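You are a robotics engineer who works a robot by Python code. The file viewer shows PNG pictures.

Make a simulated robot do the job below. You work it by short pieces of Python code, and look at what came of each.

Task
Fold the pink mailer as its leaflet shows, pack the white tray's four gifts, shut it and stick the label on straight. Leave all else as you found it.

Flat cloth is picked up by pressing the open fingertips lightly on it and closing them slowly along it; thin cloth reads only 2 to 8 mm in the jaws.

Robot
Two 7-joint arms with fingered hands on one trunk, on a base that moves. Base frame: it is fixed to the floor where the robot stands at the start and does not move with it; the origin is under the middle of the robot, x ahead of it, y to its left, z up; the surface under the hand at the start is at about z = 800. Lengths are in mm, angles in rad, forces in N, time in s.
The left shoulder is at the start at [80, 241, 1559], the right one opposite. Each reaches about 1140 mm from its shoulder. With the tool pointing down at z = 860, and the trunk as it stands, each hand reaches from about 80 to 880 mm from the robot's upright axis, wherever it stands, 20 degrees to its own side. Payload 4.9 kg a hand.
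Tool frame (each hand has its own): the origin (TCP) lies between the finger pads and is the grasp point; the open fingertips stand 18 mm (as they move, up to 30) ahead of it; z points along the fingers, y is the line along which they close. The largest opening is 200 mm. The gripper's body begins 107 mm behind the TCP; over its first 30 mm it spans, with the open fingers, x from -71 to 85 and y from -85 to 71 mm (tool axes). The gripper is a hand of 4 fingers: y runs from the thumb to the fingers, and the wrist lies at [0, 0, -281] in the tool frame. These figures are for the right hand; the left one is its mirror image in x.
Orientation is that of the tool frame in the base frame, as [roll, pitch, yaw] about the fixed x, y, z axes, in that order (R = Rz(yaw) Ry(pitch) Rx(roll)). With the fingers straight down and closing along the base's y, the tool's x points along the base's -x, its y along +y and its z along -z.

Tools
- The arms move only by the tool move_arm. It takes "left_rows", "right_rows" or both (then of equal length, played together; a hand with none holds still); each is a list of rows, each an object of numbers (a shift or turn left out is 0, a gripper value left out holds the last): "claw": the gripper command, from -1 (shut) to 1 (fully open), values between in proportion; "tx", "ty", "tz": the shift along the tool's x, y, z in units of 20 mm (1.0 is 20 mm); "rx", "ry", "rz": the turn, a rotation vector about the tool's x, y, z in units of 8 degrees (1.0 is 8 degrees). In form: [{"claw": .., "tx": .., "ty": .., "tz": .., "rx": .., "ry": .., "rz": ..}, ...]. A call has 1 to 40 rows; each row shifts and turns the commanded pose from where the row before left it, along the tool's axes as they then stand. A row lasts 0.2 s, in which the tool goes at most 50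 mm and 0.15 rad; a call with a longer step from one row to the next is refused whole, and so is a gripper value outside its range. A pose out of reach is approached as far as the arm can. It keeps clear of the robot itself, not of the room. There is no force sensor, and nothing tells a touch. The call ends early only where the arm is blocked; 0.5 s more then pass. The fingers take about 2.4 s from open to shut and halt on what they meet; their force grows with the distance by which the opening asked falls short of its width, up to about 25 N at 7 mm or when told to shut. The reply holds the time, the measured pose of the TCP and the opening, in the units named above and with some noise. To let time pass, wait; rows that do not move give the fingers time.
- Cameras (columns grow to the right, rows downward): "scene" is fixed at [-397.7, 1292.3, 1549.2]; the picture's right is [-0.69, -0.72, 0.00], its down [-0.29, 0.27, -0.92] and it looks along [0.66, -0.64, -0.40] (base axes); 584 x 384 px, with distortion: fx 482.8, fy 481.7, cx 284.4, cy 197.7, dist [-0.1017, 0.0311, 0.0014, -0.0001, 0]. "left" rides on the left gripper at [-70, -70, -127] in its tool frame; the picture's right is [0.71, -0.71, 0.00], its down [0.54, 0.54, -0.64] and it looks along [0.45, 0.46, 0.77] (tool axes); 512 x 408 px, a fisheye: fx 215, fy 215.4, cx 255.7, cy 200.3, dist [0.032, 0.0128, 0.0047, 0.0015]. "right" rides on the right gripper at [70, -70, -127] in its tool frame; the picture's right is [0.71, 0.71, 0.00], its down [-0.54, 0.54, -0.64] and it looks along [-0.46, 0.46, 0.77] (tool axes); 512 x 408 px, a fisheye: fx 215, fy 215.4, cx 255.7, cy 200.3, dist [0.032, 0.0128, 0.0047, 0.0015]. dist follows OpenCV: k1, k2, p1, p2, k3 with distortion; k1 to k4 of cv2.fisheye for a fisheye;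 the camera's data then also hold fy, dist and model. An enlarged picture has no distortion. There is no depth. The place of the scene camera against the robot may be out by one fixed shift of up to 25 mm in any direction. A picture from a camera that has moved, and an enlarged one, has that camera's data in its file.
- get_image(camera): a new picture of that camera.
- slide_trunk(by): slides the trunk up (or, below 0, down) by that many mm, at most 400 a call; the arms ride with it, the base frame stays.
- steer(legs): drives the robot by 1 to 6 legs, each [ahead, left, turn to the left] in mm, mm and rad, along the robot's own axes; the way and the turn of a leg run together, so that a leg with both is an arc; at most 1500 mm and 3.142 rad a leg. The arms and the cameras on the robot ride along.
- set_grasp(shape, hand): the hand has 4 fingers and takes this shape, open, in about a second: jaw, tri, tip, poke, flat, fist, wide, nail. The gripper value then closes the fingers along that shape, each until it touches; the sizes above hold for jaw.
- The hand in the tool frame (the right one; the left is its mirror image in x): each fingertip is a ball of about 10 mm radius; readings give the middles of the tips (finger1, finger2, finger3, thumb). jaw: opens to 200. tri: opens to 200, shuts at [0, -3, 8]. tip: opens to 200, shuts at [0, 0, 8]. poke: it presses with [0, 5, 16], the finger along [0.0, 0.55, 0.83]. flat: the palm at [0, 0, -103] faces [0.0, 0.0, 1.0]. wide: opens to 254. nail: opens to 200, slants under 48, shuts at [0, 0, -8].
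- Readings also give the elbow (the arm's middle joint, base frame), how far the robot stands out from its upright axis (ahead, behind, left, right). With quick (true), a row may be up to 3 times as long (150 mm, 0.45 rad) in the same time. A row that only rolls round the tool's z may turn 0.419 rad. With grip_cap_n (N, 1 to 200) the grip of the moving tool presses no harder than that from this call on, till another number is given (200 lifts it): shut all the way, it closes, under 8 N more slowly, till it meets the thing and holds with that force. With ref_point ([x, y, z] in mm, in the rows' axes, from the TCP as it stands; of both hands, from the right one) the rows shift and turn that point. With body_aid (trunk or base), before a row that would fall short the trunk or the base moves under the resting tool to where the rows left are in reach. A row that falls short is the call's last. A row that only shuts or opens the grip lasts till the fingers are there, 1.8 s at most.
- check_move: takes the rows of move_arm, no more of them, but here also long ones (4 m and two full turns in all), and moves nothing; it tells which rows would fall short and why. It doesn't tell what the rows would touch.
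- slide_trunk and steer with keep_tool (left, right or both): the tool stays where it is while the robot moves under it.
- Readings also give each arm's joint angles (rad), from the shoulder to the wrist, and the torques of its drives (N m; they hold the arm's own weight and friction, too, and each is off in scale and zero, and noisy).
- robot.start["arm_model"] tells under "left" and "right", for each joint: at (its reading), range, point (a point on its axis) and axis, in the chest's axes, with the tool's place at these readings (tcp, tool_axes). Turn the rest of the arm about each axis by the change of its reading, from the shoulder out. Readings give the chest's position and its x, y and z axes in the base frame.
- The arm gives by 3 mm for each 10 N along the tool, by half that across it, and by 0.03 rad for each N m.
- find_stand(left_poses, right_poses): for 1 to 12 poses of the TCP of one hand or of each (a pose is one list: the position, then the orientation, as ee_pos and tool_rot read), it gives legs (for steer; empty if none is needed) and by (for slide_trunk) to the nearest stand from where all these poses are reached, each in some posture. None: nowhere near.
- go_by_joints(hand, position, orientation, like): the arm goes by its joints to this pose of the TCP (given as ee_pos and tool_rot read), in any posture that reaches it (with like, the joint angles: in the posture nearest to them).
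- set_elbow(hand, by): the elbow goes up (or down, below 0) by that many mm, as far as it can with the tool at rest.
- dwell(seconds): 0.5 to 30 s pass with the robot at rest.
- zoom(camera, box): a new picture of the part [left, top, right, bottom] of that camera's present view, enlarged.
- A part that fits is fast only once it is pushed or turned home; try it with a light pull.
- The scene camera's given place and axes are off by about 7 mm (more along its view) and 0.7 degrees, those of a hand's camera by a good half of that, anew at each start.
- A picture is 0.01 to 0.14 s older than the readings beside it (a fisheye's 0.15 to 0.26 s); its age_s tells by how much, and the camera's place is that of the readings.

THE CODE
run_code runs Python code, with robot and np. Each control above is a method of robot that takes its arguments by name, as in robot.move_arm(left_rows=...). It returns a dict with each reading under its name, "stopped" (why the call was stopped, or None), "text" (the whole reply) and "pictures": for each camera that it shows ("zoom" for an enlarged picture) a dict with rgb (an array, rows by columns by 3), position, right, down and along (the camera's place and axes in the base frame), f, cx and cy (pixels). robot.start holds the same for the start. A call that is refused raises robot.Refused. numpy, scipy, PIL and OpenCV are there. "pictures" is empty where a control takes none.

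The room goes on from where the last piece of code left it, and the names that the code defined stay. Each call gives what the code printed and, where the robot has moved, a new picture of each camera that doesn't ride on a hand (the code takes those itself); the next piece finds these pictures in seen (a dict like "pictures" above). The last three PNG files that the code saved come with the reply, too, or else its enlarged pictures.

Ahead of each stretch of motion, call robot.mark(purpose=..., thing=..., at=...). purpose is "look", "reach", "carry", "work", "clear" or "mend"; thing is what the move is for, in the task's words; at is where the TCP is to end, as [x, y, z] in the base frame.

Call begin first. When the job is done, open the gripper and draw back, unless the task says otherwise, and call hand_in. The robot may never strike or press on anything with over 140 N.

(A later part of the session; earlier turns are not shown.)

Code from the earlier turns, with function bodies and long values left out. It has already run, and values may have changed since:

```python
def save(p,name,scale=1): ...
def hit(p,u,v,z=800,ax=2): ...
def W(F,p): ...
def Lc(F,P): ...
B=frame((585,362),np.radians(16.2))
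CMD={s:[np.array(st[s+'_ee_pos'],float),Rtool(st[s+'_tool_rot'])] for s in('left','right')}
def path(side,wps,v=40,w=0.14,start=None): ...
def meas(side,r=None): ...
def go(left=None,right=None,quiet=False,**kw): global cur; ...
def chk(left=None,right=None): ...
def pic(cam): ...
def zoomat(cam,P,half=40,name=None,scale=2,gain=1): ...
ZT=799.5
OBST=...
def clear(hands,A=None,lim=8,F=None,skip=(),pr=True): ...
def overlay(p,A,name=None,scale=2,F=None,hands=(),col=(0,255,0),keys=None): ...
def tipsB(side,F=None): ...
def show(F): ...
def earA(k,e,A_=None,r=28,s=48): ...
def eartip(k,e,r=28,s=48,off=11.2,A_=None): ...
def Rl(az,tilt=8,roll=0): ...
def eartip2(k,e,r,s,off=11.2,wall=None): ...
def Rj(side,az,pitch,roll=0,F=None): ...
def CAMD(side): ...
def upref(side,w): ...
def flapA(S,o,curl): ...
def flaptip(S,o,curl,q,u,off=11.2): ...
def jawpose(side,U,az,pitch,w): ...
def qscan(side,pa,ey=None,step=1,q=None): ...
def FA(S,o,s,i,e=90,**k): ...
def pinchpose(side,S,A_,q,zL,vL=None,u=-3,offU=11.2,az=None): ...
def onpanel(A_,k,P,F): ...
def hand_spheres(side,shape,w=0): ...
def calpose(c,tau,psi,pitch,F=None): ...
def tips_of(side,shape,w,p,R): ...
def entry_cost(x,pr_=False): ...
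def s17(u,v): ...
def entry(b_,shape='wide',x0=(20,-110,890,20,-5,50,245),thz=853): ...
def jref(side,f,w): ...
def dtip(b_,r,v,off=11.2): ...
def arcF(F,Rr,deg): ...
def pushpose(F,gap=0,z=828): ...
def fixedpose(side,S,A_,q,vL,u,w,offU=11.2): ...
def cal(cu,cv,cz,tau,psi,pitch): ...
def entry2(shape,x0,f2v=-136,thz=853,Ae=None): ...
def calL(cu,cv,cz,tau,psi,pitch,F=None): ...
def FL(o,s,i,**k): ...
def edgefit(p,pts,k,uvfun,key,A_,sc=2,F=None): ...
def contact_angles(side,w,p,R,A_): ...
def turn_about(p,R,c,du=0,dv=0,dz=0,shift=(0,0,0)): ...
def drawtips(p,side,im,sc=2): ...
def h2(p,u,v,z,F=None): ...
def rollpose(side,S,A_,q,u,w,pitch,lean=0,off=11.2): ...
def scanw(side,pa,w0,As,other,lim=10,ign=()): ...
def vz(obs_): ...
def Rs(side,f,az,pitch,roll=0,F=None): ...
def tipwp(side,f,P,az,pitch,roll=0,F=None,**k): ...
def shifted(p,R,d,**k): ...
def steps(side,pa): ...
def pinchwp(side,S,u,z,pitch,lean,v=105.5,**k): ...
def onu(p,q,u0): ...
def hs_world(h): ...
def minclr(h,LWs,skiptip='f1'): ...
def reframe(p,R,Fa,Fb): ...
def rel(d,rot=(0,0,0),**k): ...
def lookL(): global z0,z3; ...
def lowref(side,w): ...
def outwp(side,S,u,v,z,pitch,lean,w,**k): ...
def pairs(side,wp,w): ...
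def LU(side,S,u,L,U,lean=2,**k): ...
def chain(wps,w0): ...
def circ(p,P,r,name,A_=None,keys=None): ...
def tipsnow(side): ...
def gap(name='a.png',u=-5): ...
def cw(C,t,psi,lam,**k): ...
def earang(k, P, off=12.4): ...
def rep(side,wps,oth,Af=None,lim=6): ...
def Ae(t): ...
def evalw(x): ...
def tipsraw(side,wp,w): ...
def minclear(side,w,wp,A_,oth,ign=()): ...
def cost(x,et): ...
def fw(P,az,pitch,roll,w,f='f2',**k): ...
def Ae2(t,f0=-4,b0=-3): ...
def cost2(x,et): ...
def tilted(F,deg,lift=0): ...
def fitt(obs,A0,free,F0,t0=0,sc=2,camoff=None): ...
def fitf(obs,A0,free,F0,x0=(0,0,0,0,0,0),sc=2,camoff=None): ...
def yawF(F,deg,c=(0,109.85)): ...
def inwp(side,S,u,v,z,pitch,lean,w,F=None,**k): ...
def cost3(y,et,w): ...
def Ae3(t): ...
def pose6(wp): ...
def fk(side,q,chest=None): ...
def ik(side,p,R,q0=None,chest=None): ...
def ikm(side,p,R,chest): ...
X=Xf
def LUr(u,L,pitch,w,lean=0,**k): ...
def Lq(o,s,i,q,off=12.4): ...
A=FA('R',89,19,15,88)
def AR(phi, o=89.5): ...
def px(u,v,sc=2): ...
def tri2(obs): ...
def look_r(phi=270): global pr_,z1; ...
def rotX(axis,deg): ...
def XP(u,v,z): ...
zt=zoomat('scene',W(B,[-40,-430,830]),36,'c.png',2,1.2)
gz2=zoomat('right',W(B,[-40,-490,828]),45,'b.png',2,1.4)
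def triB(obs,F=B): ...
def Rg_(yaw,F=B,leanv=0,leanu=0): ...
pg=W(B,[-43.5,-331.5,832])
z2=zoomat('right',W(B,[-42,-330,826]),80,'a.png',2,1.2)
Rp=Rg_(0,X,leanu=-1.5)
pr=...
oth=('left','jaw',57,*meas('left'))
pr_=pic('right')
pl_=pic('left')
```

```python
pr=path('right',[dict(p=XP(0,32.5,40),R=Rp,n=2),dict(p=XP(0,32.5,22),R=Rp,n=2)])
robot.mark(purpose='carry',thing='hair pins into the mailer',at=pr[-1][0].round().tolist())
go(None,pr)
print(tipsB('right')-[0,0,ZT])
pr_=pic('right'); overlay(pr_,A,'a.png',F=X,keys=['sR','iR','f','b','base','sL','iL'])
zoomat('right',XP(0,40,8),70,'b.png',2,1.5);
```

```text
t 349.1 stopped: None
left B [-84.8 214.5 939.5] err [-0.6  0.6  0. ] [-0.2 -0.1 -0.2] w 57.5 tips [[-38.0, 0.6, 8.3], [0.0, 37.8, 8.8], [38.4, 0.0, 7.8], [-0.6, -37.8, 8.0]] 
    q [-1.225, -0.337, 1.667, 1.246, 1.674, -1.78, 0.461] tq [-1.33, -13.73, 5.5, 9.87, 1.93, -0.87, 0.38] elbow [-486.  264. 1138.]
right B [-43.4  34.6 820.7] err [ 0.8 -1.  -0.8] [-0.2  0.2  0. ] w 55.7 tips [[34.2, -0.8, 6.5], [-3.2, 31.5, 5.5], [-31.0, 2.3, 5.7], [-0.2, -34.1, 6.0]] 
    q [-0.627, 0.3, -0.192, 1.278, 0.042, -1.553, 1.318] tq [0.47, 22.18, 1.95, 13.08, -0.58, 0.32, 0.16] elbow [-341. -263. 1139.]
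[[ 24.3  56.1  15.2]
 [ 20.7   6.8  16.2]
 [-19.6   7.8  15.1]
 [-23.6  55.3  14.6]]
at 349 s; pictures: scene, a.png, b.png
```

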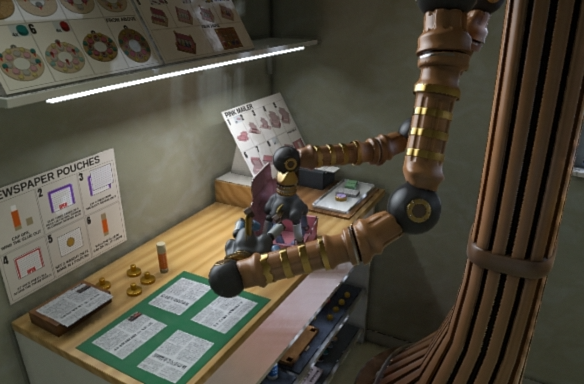

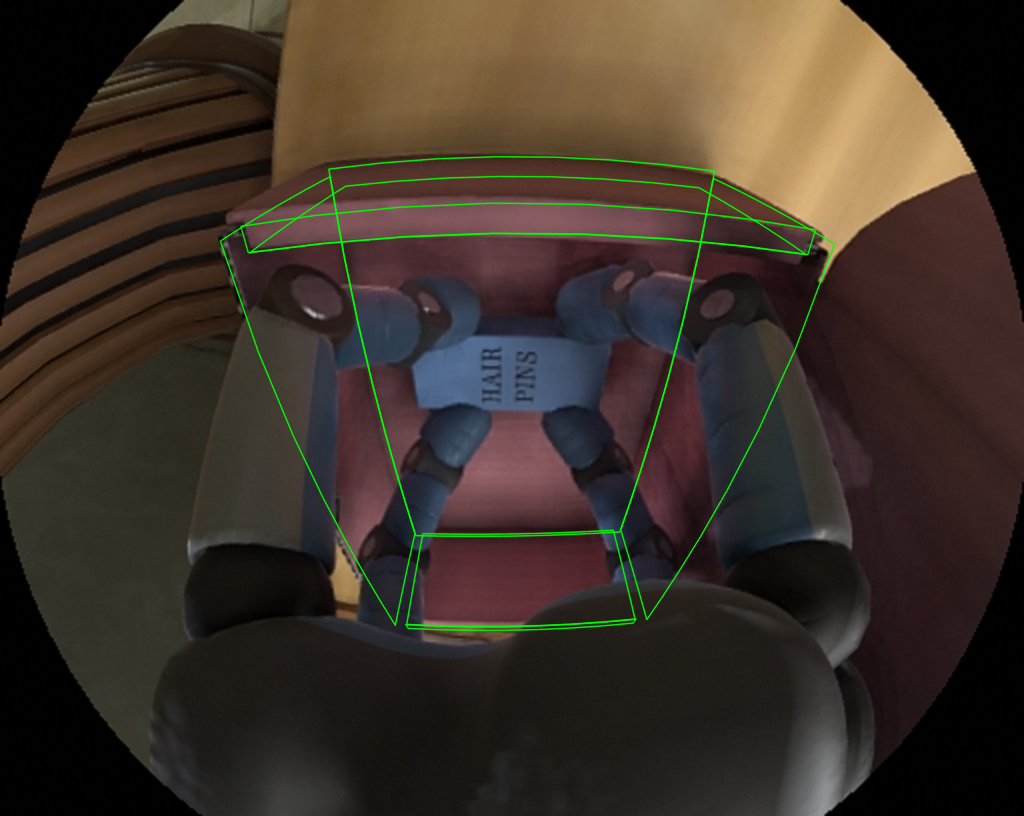

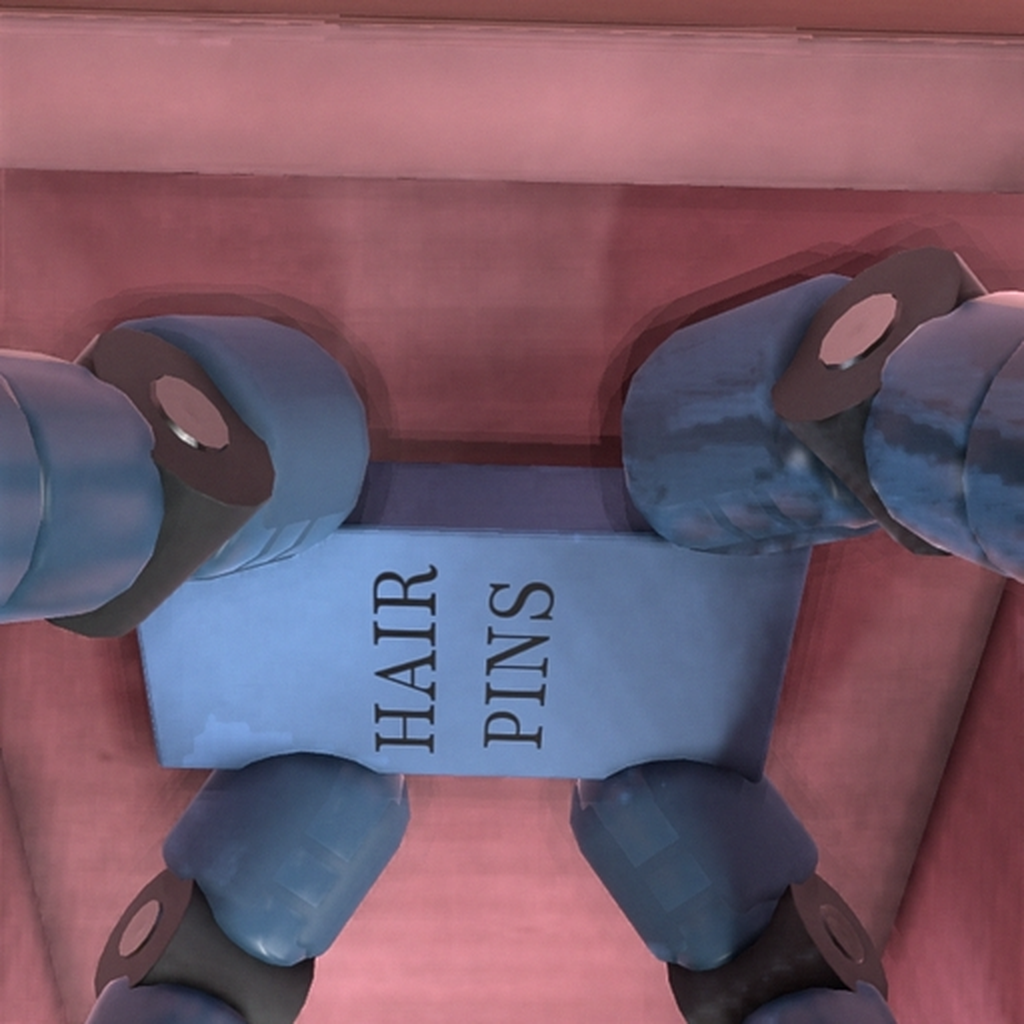

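```python
pr=path('right',[dict(p=XP(0,32.3,23.5),R=Rp,n=1,g=67),dict(n=2),dict(p=XP(0,31,50),n=1),dict(p=XP(-1,28,95),n=1)])
robot.mark(purpose='clear',thing='hair pins',at=pr[-1][0].round().tolist())
pr2=path('right',[dict(p=XP(-25,-120,118),R=Rg_(10),n=4),dict(p=W(B,[-30,-400,915]),R=Rg_(8,leanv=2),n=6,g=79),dict(p=W(B,[-29,-505,880]),R=Rg_(7,leanv=2.5),n=3)],start=pr[-1][:2])
print(steps('right',pr+pr2))
OBST['sidewall']=([-2000,-700,0],[500,-603,2500]); OBST['gifts']=([-90,-572,800],[2,-372,829]); OBST['tray']=([-117,-584,800],[25,-280,822])
scanw('right',pr2,67,A,oth,lim=15)
go(None,pr,quiet=True)
robot.mark(purpose='reach',thing='soap',at=pr2[-1][0].round().tolist())
go(None,pr2)
g3=pic('right'); save(g3,'a.png',2)
gz4=zoomat('right',W(B,[-30,-540,828]),55,'b.png',2,1.4)
zoomat('left',XP(0,20,20),50,'c.png',2,1.4);
```

```text
[(2, np.float64(0.0)), (0, np.float64(0.0)), (0, np.float64(0.0)), (27, np.float64(0.0)), (45, np.float64(0.0)), (38, np.float64(1.5)), (38, np.float64(1.5)), (38, np.float64(1.5)), (38, np.float64(1.5)), (47, np.float64(0.5)), (47, np.float64(0.5)), (47, np.float64(0.5)), (47, np.float64(0.5)), (47, np.float64(0.5)), (47, np.float64(0.5)), (37, np.float64(0.4)), (37, np.float64(0.4)), (37, np.float64(0.4))]
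0 67 [(13.3, 'r:f1.prox', 'lid'), (13.5, 'r:palm', 't')]
1 67 []
2 67 []
3 67 []
4 79 []
5 79 []
6 79 []
7 79 []
8 79 []
9 79 []
10 79 []
11 79 []
12 79 []
t 353.7 stopped: None
left B [-84.9 214.2 939.5] err [-0.7  0.3  0. ] [-0.2 -0.1 -0.2] w 57.5 tips [[-38.0, 0.6, 8.3], [0.0, 37.8, 8.8], [38.4, 0.0, 7.8], [-0.6, -37.8, 8.0]] 
    q [-1.23, -0.34, 1.67, 1.241, 1.677, -1.778, 0.459] tq [-1.01, -13.92, 6.29, 10.1, 1.79, -0.97, 0.38] elbow [-484.  269. 1138.]
right B [ -27.5 -503.6  880.6] err [1.5 1.4 0.6] [-0.1 -0.2  0.2] w 79.0 tips [[49.5, 0.1, 7.3], [-0.2, 48.5, 8.1], [-48.7, -0.1, 7.6], [0.1, -49.5, 8.7]] 
    q [-0.003, 0.014, 0.269, 1.778, -0.047, -1.775, 0.382] tq [0.2, 14.39, 0.77, 15.23, -0.76, -0.07, 0.24] elbow [-429. -382. 1113.]
at 354 s; pictures: scene, a.png, b.png, c.png
```

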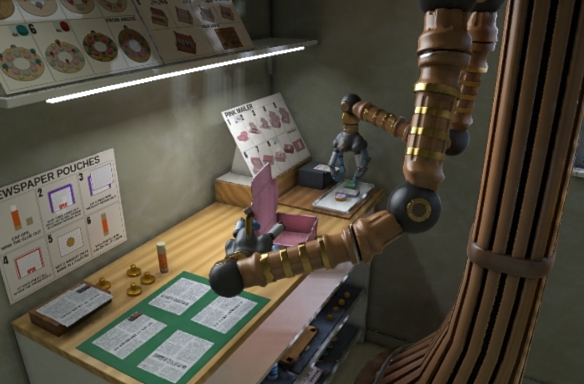

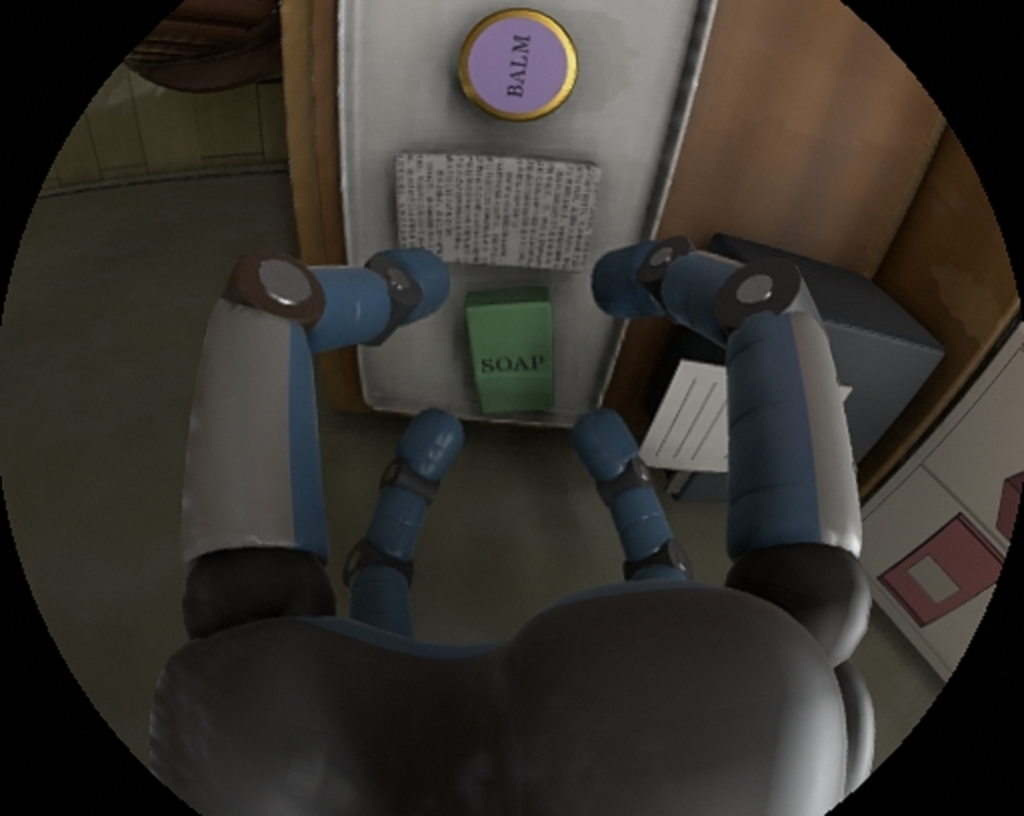

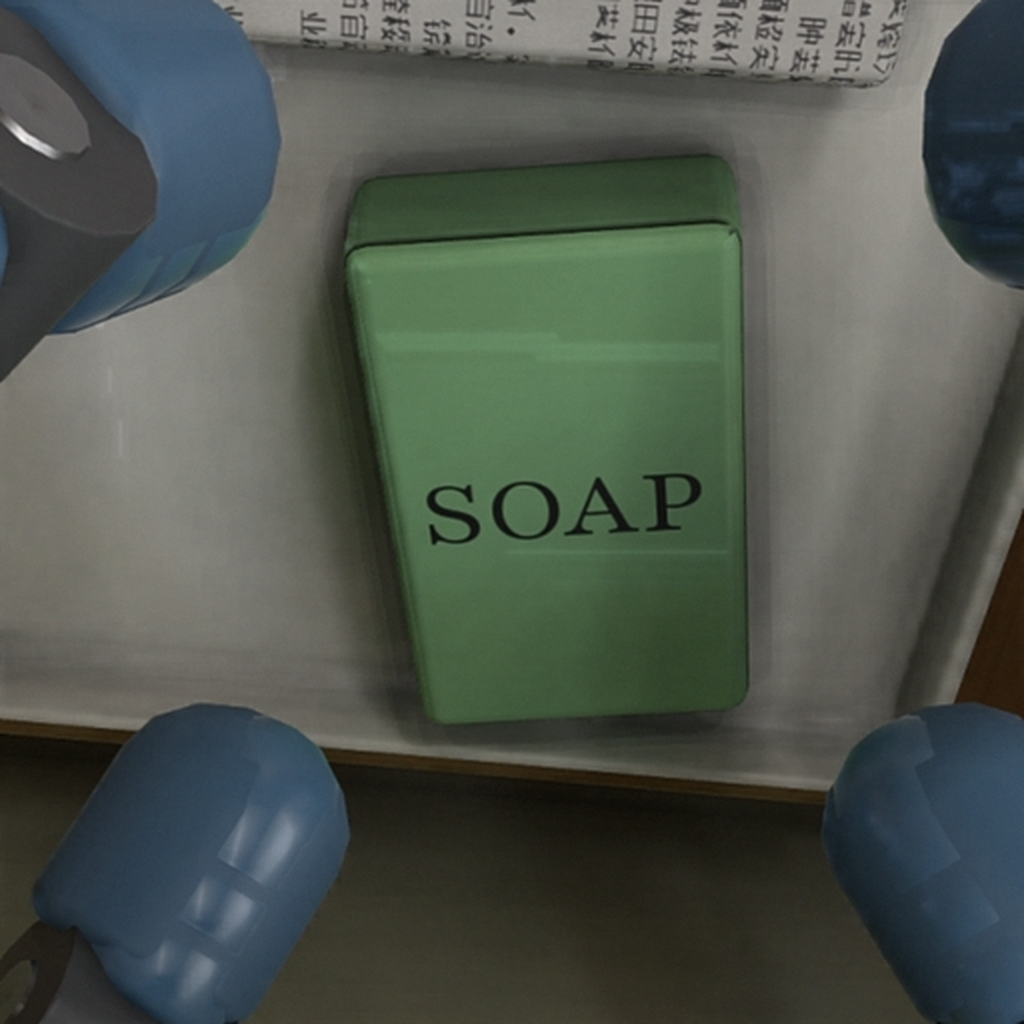

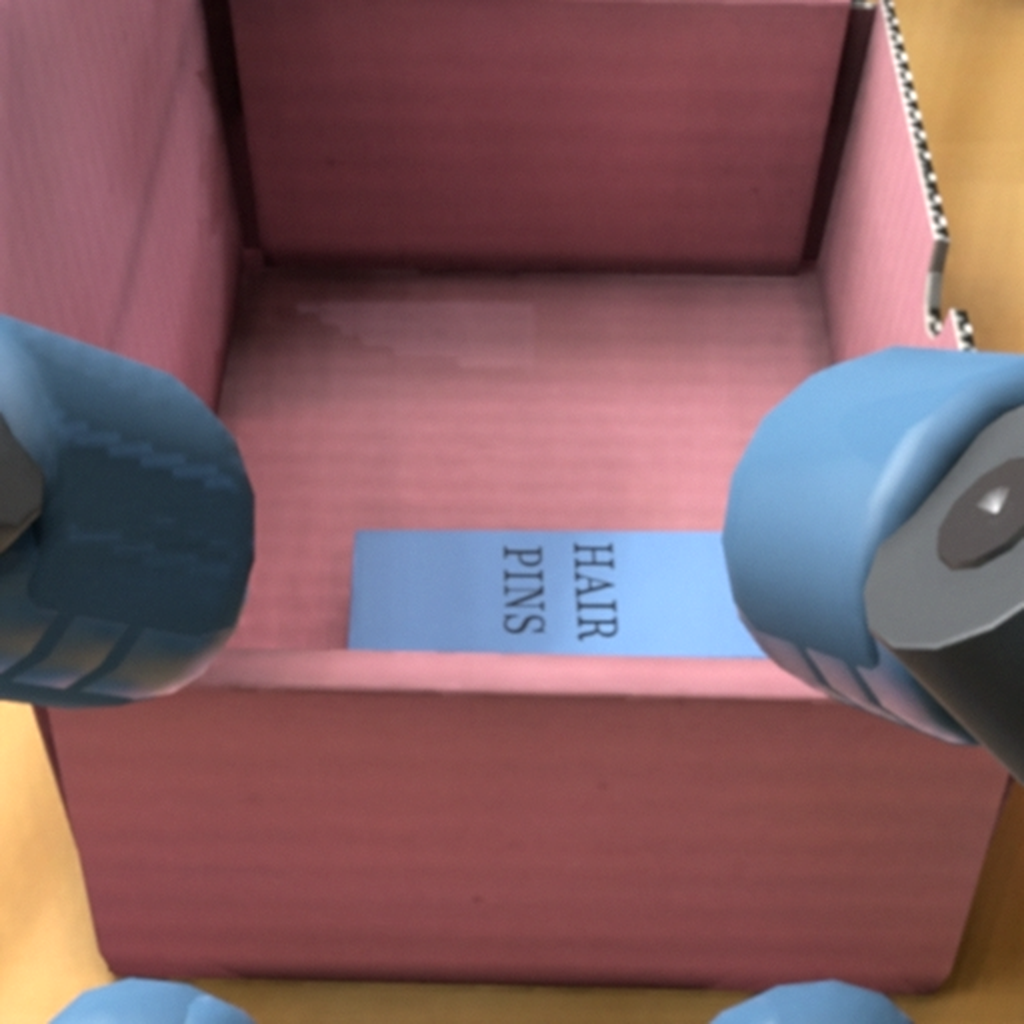

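```python
sq=[(347,250),(740,226),(748,706),(430,724)]
sq2=[(430,569),(700,533),(750,803),(512,830)]
print('soap 2view',[triB([(gz4,a),(gz2,b)]) for a,b in zip(sq,sq2)])
print('soap scene',[triB([(gz4,a),(zt,b)]) for a,b in zip(sq,[(706,333),(598,318),(633,257),(737,267)])])
for z in (828,830): print(z,[Lc(B,hit(gz4,*px(*q),z)).round(1) for q in sq])
print('bottom',[Lc(B,hit(gz4,*px(*q),813)).round(1) for q in [(360,180),(730,155)]])
print('rim',[Lc(B,hit(gz4,*px(*q),823)).round(1) for q in [(40,722),(800,789),(40,700),(800,765)]])
print('wall',[Lc(B,hit(gz4,*px(*q),ZT)).round(1) for q in [(40,738),(800,802)]])
print('block',[Lc(B,hit(g3,*px(*q),825)).round(1) for q in [(395,153),(601,165),(586,271)]],'balm',Lc(B,hit(g3,*px(518,66),829)).round(1))
lz1=zoomat('right',W(B,[55,-515,882]),50,'a.png',2,1.0)
lz2=zoomat('scene',W(B,[75,-505,882]),18,'b.png',2,1.2)
```

```text
soap 2view [(array([ -52.9, -506.6,  826.2]), [0.3, 0.3]), (array([ -12.2, -498.8,  825.8]), [0.2, 0.2]), (array([   1.3, -565.7,  827.2]), [0.7, 0.7]), (array([ -38.8, -576.8,  824.8]), [0.6, 0.6])]
soap scene [(array([ -53. , -506.8,  826.5]), [0.5, 0.5]), (array([ -12.9, -497.8,  828.1]), [0.7, 0.7]), (array([   1.8, -566.8,  826.7]), [0.6, 0.6]), (array([ -38.4, -574.7,  827.3]), [0.3, 0.3])]
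828 [array([ -52.5, -505.5,  828. ]), array([ -12.3, -497.5,  828. ]), array([   1.8, -565.1,  828. ]), array([ -38.3, -573.6,  828. ])]
830 [array([ -52.4, -504.3,  830. ]), array([ -12.7, -496.4,  830. ]), array([   1.3, -563.2,  830. ]), array([ -38.3, -571.6,  830. ])]
bottom [array([ -52.3, -505.5,  813. ]), array([ -12.4, -497.4,  813. ])]
rim [array([ -89.6, -584.8,  823. ]), array([  13.3, -584.4,  823. ]), array([ -89.4, -580.7,  823. ]), array([  12.3, -579.8,  823. ])]
wall [array([ -95.9, -612.3,  799.5]), array([  21.2, -611.3,  799.5])]
block [array([ -86.1, -436.7,  825. ]), array([  -3.6, -432.1,  825. ]), array([   0.4, -480.6,  825. ])] balm [ -41.7 -398.6  829. ]
at 354 s; pictures: a.png, b.png
```

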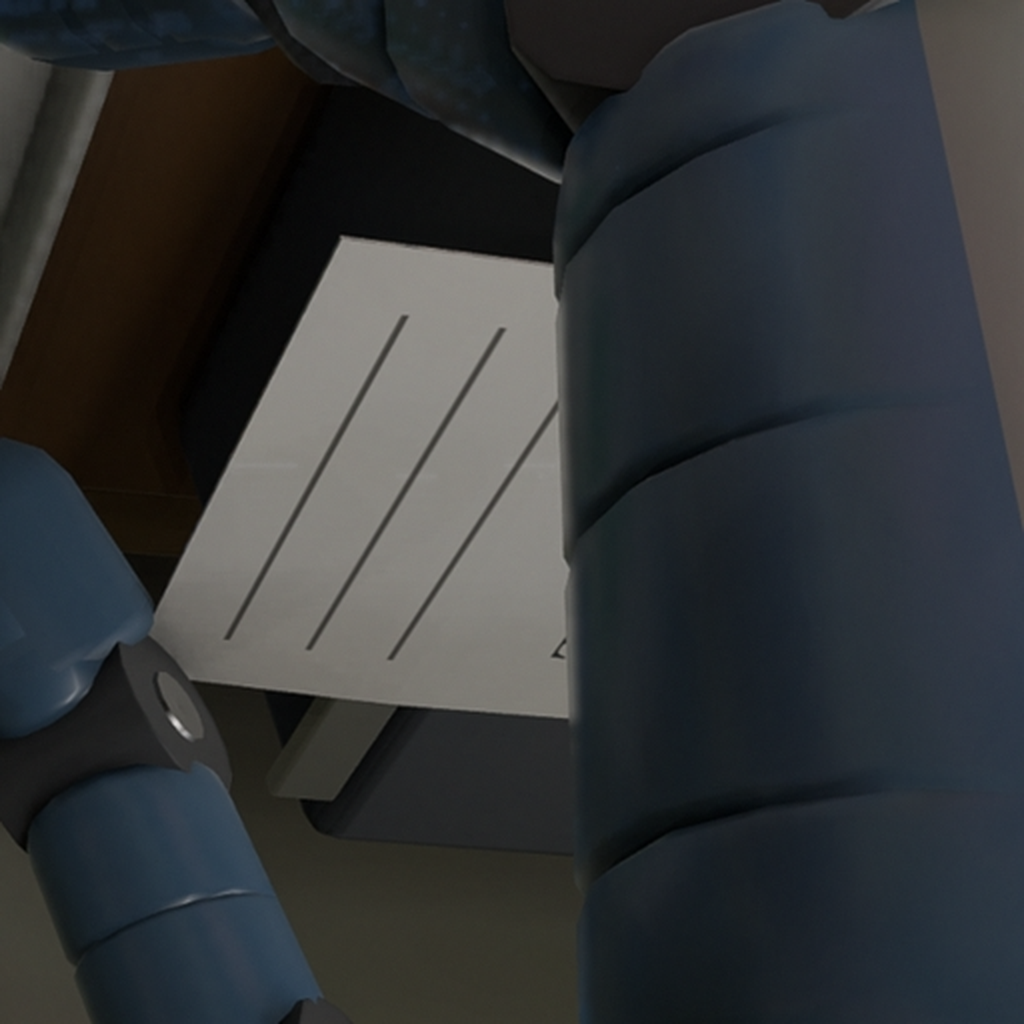

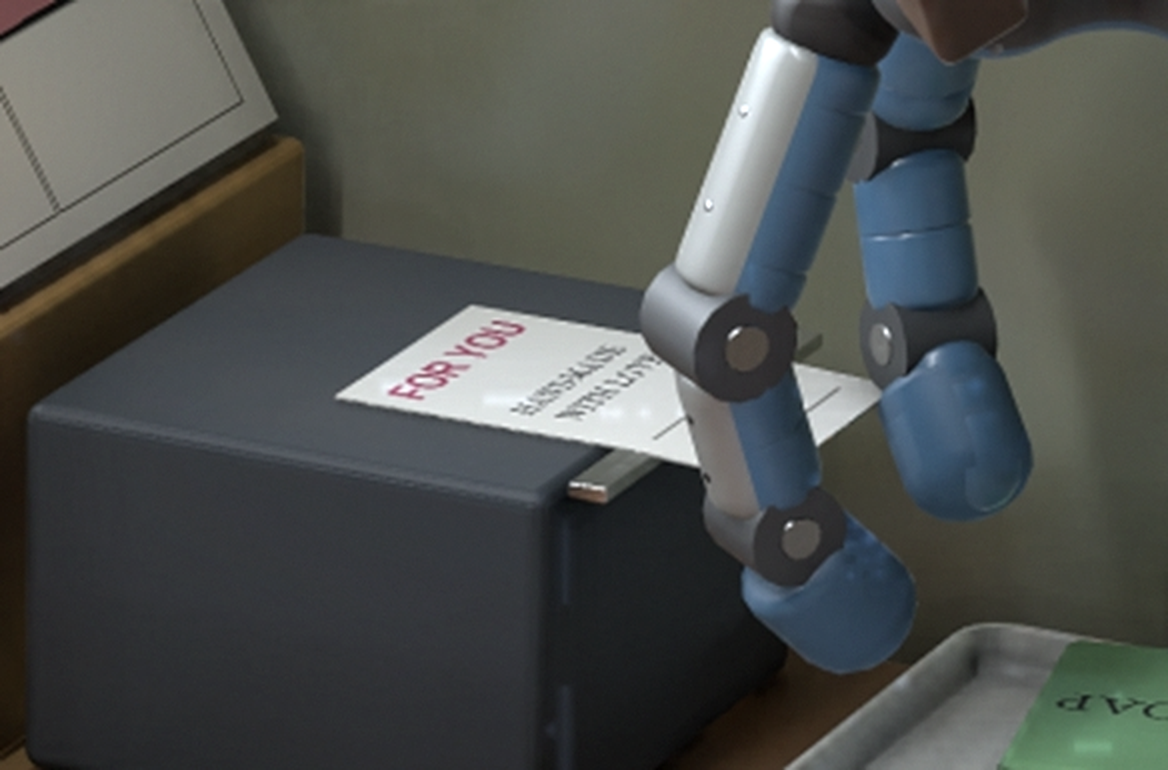

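```python
OBST['label']=([29,-547,879],[125,-483,884]); OBST['disp']=([52,-572,800],[170,-440,882]); OBST['sidewall']=([-2000,-700,0],[500,-606,2500])
print('label',[Lc(B,hit(lz1,*px(*q),881.5)).round(1) for q in [(341,236),(190,680),(570,718),(555,264)]],[Lc(B,hit(lz2,*px(*q),881.5)).round(1) for q in [(335,398),(472,305),(880,385),(570,487),(605,490),(822,337),(30,412),(540,500)]])
def ftip(side,name,w):
    S,N=hand_spheres(side,'jaw',w); return S[N.index(name+'.tip'),:3]
Rd=Rg_(7,leanu=4,leanv=-3)
f2=ftip('right','f2',79)
wd=lambda u,v,z,**k: dict(p=W(B,[u,v,z])-Rd@f2,R=Rd,**k)
pr=path('right',[wd(-24.5,-535.5,862,n=2),wd(-24.5,-535.5,838.5,n=2)])
pr2=path('right',[wd(-44,-534,838.5,n=3)],start=pr[-1][:2])
for a in (pr+pr2): print([x for x in clear([('right','jaw',79,a[0],a[1])],None,lim=20,pr=False)])
S,N=hand_spheres('right','jaw',79); print({n:Lc(B,pr[-1][1]@S[i,:3]+pr[-1][0]).round(1).tolist() for i,n in enumerate(N) if n.endswith('.tip')})
```

```text
label [array([  30.6, -484.1,  881.5]), array([  39.1, -545.8,  881.5]), array([  84.8, -546.9,  881.5]), array([  50.7, -484.7,  881.5])] [array([ 120.7, -486.1,  881.5]), array([ 121.4, -547.3,  881.5]), array([  32.7, -542.6,  881.5]), array([  60.3, -463. ,  881.5]), array([  53.9, -464.7,  881.5]), array([  53.8, -562.7,  881.5]), array([ 168. , -451.3,  881.5]), array([  62.2, -454. ,  881.5])]
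[(13.0, 'r:f2.mid', 'label')]
[(19.2, 'r:palm', 'sidewall')]
[(11.2, 'r:f2.tip', 'gifts'), (18.2, 'r:f2.tip', 'tray'), (19.2, 'r:palm', 'sidewall'), (19.4, 'r:f2.mid', 'label')]
[(-0.5, 'r:f2.tip', 'gifts'), (6.5, 'r:f2.tip', 'tray'), (15.3, 'r:f2.prox', 'label'), (19.2, 'r:palm', 'sidewall'), (19.5, 'r:f2.tip', 'board')]
[(-0.5, 'r:f2.tip', 'gifts'), (6.5, 'r:f2.tip', 'tray'), (19.5, 'r:f2.tip', 'board'), (19.7, 'r:palm', 'sidewall')]
[(-0.5, 'r:f2.tip', 'gifts'), (6.5, 'r:f2.tip', 'tray'), (19.5, 'r:f2.tip', 'board')]
[(-0.5, 'r:f2.tip', 'gifts'), (6.5, 'r:f2.tip', 'tray'), (19.5, 'r:f2.tip', 'board')]
{'f1.tip': [-32.9, -466.1, 842.7], 'f2.tip': [-24.5, -535.5, 838.5], 'f3.tip': [-93.8, -544.1, 842.9], 'th.tip': [-102.2, -474.8, 847.1]}
at 354 s; pictures: none, as the robot has not moved
```

```python
robot.mark(purpose='reach',thing='soap (fingertip on its top, to slide it out of the corner)',at=pr[-1][0].round().tolist())
go(None,pr)
print(tipsB('right',B))
save(pic('right'),'a.png',2)
zoomat('scene',W(B,[-35,-520,835]),18,'b.png',2,1.3);
```

```text
t 354.9 stopped: None
left B [-85.  214.4 939.4] err [-0.8  0.6 -0.1] [-0.2 -0.1 -0.2] w 57.5 tips [[-38.0, 0.6, 8.3], [0.0, 37.8, 8.8], [38.4, 0.0, 7.8], [-0.6, -37.8, 8.0]] 
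    q [-1.232, -0.34, 1.67, 1.241, 1.679, -1.778, 0.457] tq [-1.36, -13.65, 5.86, 9.87, 1.87, -0.89, 0.38] elbow [-484.  269. 1138.]
right B [ -60.7 -505.6  854.5] err [2.1 0.  3.7] [-0.4 -0.1  0.3] w 79.0 tips [[49.5, 0.1, 7.3], [0.2, 47.8, 7.2], [-48.7, -0.1, 7.6], [0.1, -49.5, 8.7]] 
    q [0.031, 0.0, 0.298, 1.726, 0.023, -1.805, 0.332] tq [0.12, 11.21, 0.72, 12.26, -0.46, -0.68, 0.24] elbow [-434. -385. 1110.]
[[ -30.8 -466.1  846.9]
 [ -23.4 -534.2  843.4]
 [ -91.1 -543.7  847.2]
 [-100.2 -474.9  849.9]]
at 355 s; pictures: scene, a.png, b.png
```

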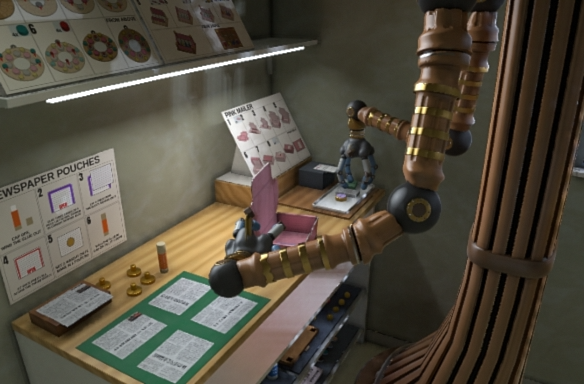

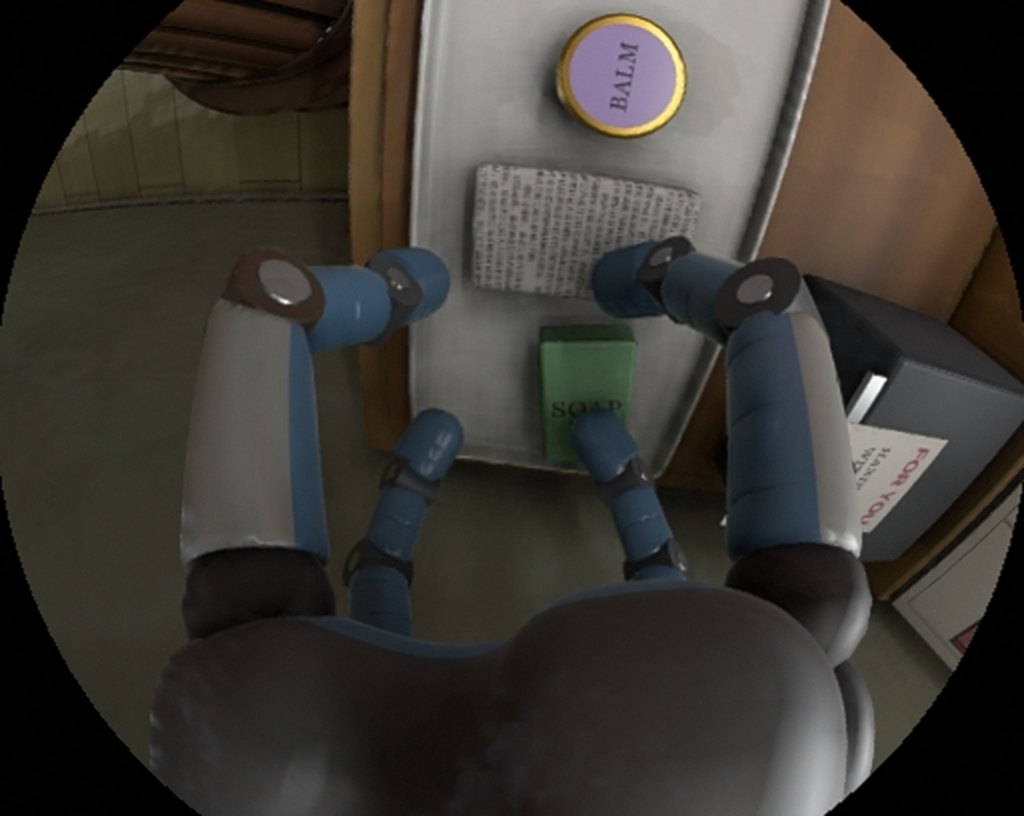

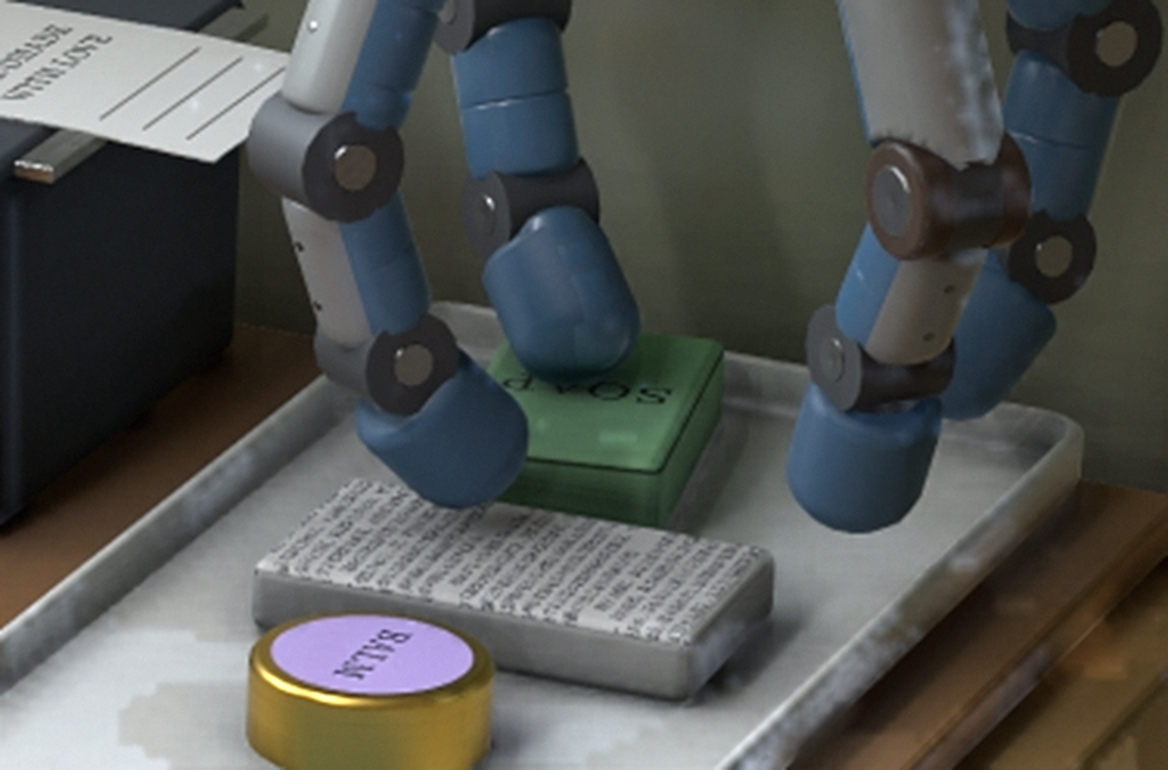

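```python
pr=path('right',[wd(-26,-535.5,840.2,n=1),wd(-46.5,-534,840.2,n=3)])
robot.mark(purpose='work',thing='soap (slide it out of the tray corner)',at=pr[-1][0].round().tolist())
go(None,pr)
print(tipsB('right',B))
g4=pic('right'); save(g4,'a.png',2)
zoomat('scene',W(B,[-35,-520,835]),18,'b.png',2,1.3);
gz5=zoomat('right',W(B,[-42,-490,828]),75,'c.png',2,1.3)
```

```text
t 356.2 stopped: None
left B [-85.  214.4 939.4] err [-0.7  0.5 -0.1] [-0.2 -0.1 -0.2] w 57.5 tips [[-38.0, 0.6, 8.3], [0.0, 37.8, 8.8], [38.4, 0.0, 7.8], [-0.6, -37.8, 8.0]] 
    q [-1.232, -0.34, 1.67, 1.241, 1.679, -1.778, 0.459] tq [-1.32, -13.79, 5.93, 10.62, 1.84, -0.88, 0.44] elbow [-487.  267. 1136.]
right B [ -81.8 -503.8  855.8] err [3.  0.3 3.3] [-0.5 -0.2  0.4] w 79.4 tips [[49.5, 0.1, 7.3], [-0.2, 50.4, 8.2], [-48.7, -0.1, 7.6], [0.1, -49.5, 8.7]] 
    q [0.031, -0.052, 0.297, 1.785, 0.037, -1.81, 0.335] tq [1.19, 10.29, 1.9, 12.75, -0.59, -0.89, 0.15] elbow [-460. -387. 1108.]
[[ -52.  -464.3  848.2]
 [ -42.6 -534.2  843.7]
 [-112.1 -542.   848.5]
 [-121.4 -473.2  851. ]]
at 356 s; pictures: scene, a.png, b.png, c.png
```

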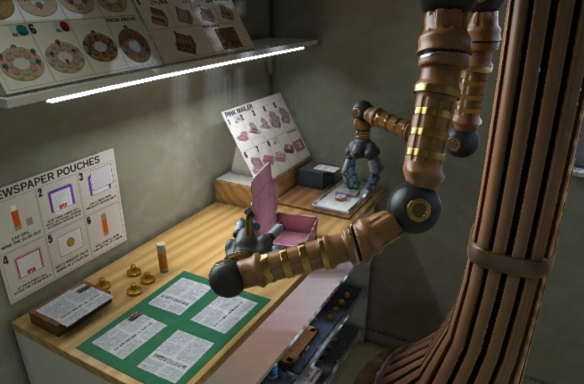

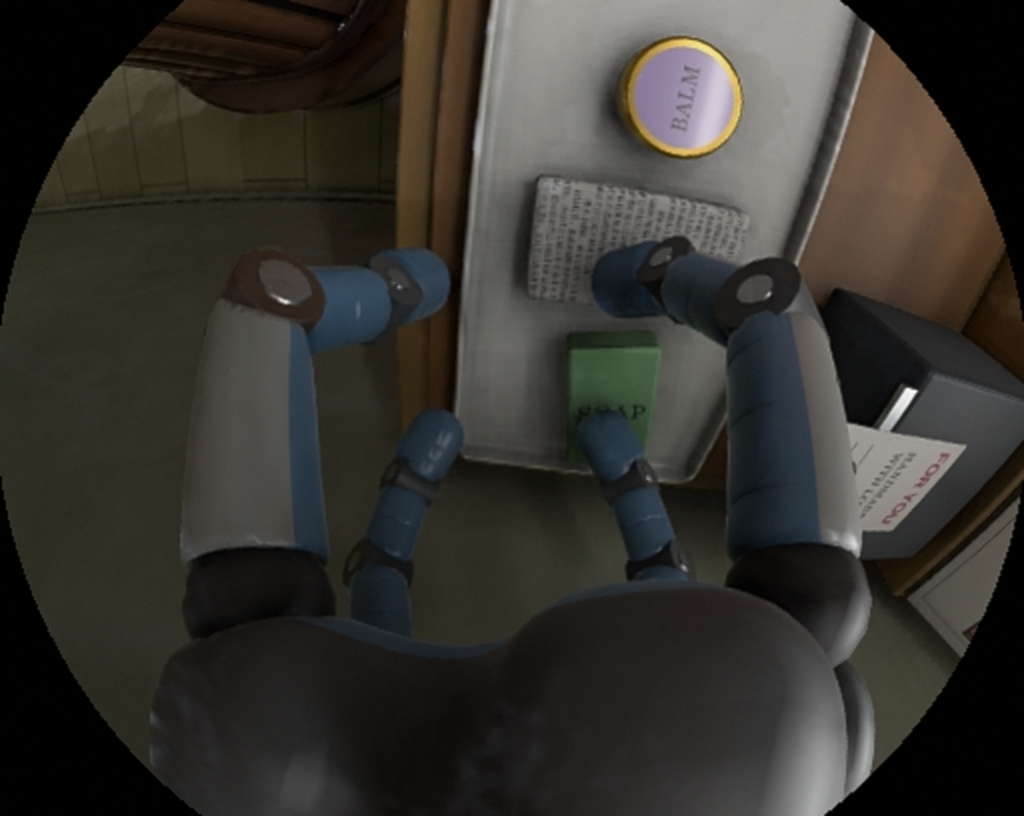

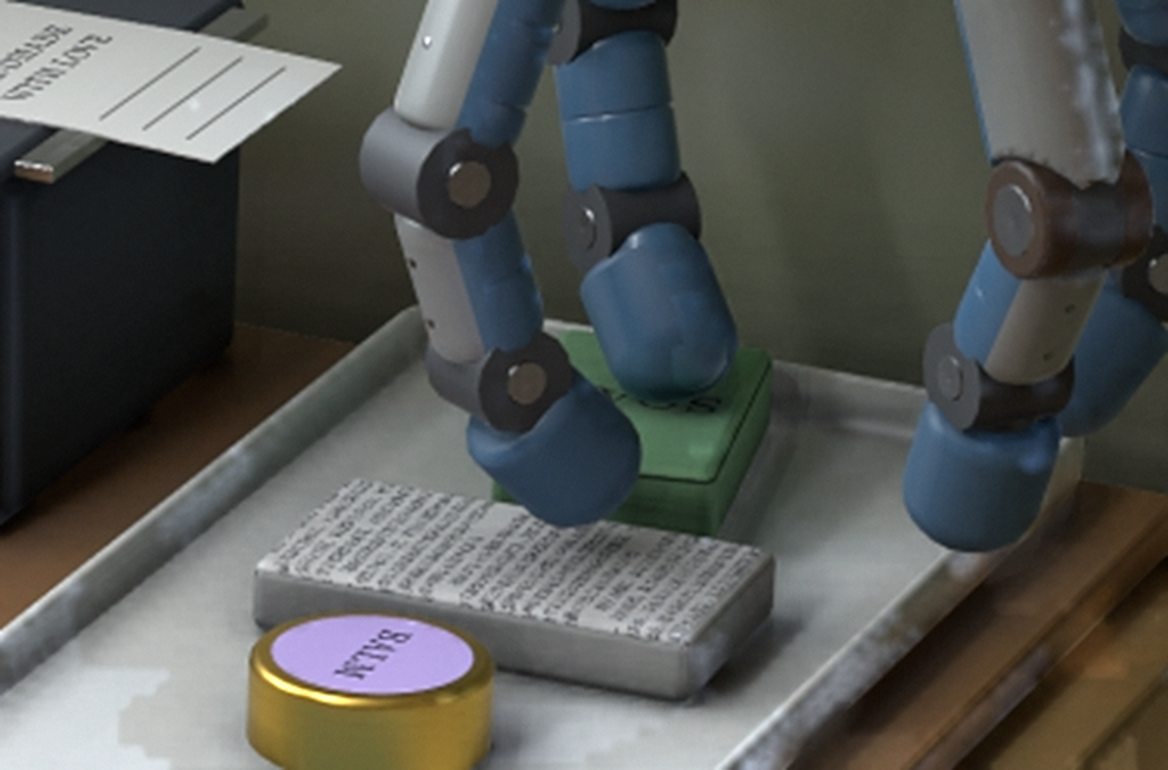

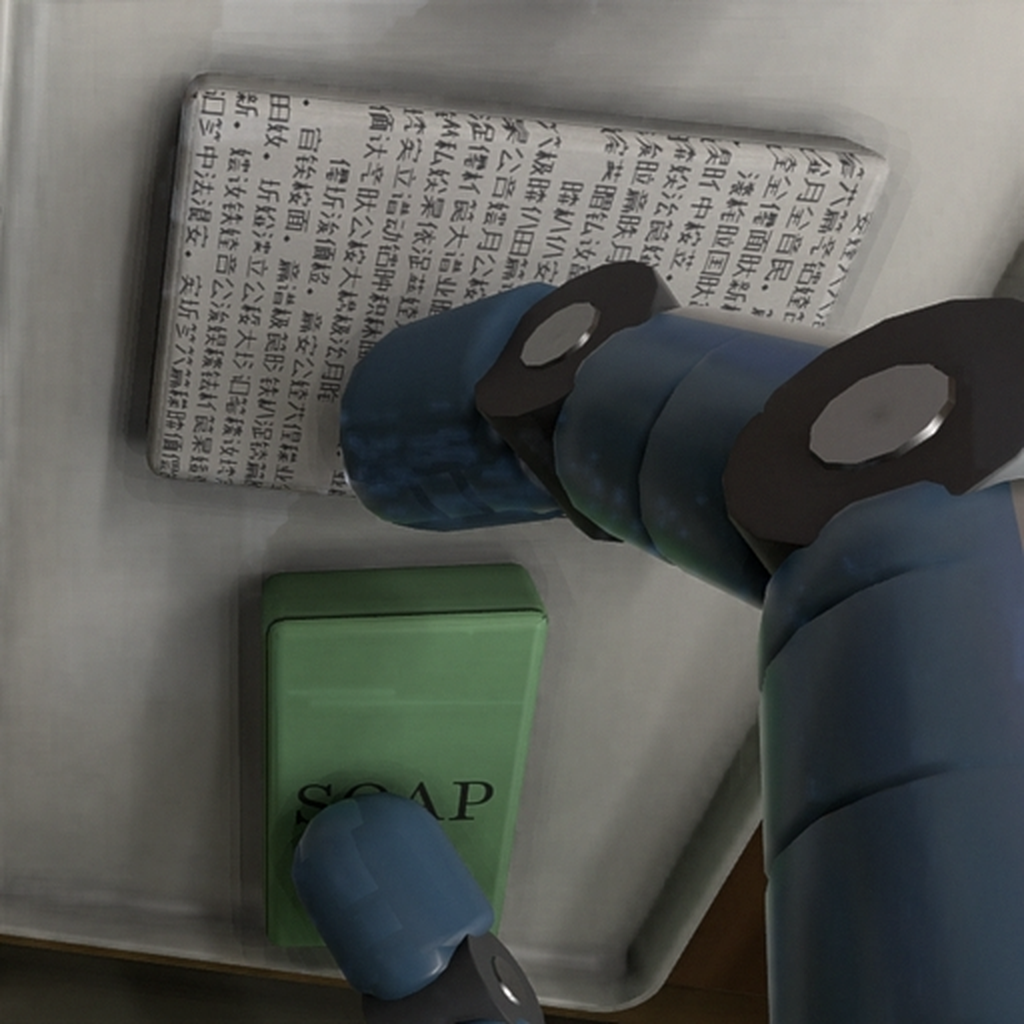

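```python
for z in (828,830): print(z,[Lc(B,hit(gz5,*px(*q),z)).round(1) for q in [(266,620),(547,613),(270,946)]])
print('bottom',[Lc(B,hit(gz5,*px(*q),813.5)).round(1) for q in [(265,574),(525,563)]])
for z in (825,827): print('block',[Lc(B,hit(gz5,*px(*q),z)).round(1) for q in [(188,78),(888,150),(150,474)]])
print('balm',Lc(B,hit(g4,*px(686,96),830)).round(1))
print('back rim inner',[Lc(B,hit(gz5,*px(*q),823)).round(1) for q in [(655,975),(745,830)]],[Lc(B,hit(gz5,*px(*q),813.5)).round(1) for q in [(630,950),(740,740)]])
```

```text
828 [array([ -65.1, -503.1,  828. ]), array([ -24.6, -495.2,  828. ]), array([ -49.9, -570.9,  828. ])]
830 [array([ -65.4, -502. ,  830. ]), array([ -25.5, -494.1,  830. ]), array([ -50.5, -568.9,  830. ])]
bottom [array([ -64.6, -503. ,  813.5]), array([ -25. , -494.5,  813.5])]
block [array([ -88.8, -434.6,  825. ]), array([  -6. , -430.6,  825. ]), array([ -85.8, -484.1,  825. ])]
block [array([ -88.9, -434.4,  827. ]), array([  -7.1, -430.4,  827. ]), array([ -85.9, -483.3,  827. ])]
balm [ -44.1 -395.9  830. ]
back rim inner [array([  24.2, -569.6,  823. ]), array([  24.8, -532.9,  823. ])] [array([  23.4, -572.8,  813.5]), array([  21.9, -521.1,  813.5])]
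at 356 s; pictures: none, as the robot has not moved
```

```python
pr=path('right',[wd(-55.5,-533,840,n=2)])
robot.mark(purpose='work',thing='soap (slide it out of the tray corner)',at=pr[-1][0].round().tolist())
go(None,pr,quiet=True)
Rb=Rg_(2)
pb=W(B,[-52.5,-458,833])
pr=path('right',[dict(p=CMD['right'][0]+[0,0,9],n=1),dict(p=pb+[0,0,24],R=Rb,n=3,g=91),dict(n=1)])
for a in pr+[(pb,Rb,0)]: print([x for x in clear([('right','jaw',91,a[0],a[1])],None,lim=12,pr=False)])
robot.mark(purpose='reach',thing='newspaper-wrapped gift',at=pb.round().tolist())
go(None,pr)
print(tipsB('right',B))
g5=pic('right'); save(g5,'a.png',2)
zoomat('scene',W(B,[-35,-480,835]),22,'b.png',2,1.3);
gz5=zoomat('right',W(B,[-46,-470,828]),85,'c.png',2,1.3)
```

```text
[(9.5, 'r:f2.tip', 'gifts')]
[(9.6, 'r:f2.tip', 'gifts')]
[(9.8, 'r:f2.tip', 'gifts')]
[(10.0, 'r:f1.tip', 'gifts')]
[(10.0, 'r:f1.tip', 'gifts')]
[(-14.0, 'r:f1.tip', 'gifts'), (-7.0, 'r:f1.tip', 'tray'), (6.0, 'r:f1.tip', 'board'), (6.8, 'r:f2.prox', 'label')]
t 358.4 stopped: None
left B [-84.8 214.5 939.4] err [-0.6  0.6 -0.1] [-0.2 -0.1 -0.2] w 57.5 tips [[-38.0, 0.6, 8.3], [0.0, 37.8, 8.8], [38.4, 0.0, 7.8], [-0.6, -37.8, 8.0]] 
    q [-1.232, -0.34, 1.67, 1.241, 1.679, -1.778, 0.459] tq [-0.93, -13.31, 5.73, 9.96, 1.88, -0.9, 0.38] elbow [-485.  269. 1136.]
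right B [ -48.9 -457.6  856.5] err [ 3.6  0.4 -0.5] [-0.4  0.3  0.1] w 90.2 tips [[55.1, -0.9, 8.2], [0.4, 54.2, 7.0], [-54.7, 0.2, 8.1], [-0.1, -55.1, 8.4]] 
    q [-0.028, -0.056, 0.213, 1.794, 0.005, -1.742, 0.564] tq [0.75, 12.38, 1.45, 15.43, -0.59, -0.1, 0.15] elbow [-456. -379. 1112.]
[[ -12.1 -416.7  847.8]
 [  -9.  -494.3  849.6]
 [ -86.1 -497.9  848.9]
 [ -89.4 -420.2  848. ]]
at 358 s; pictures: scene, a.png, b.png, c.png
```

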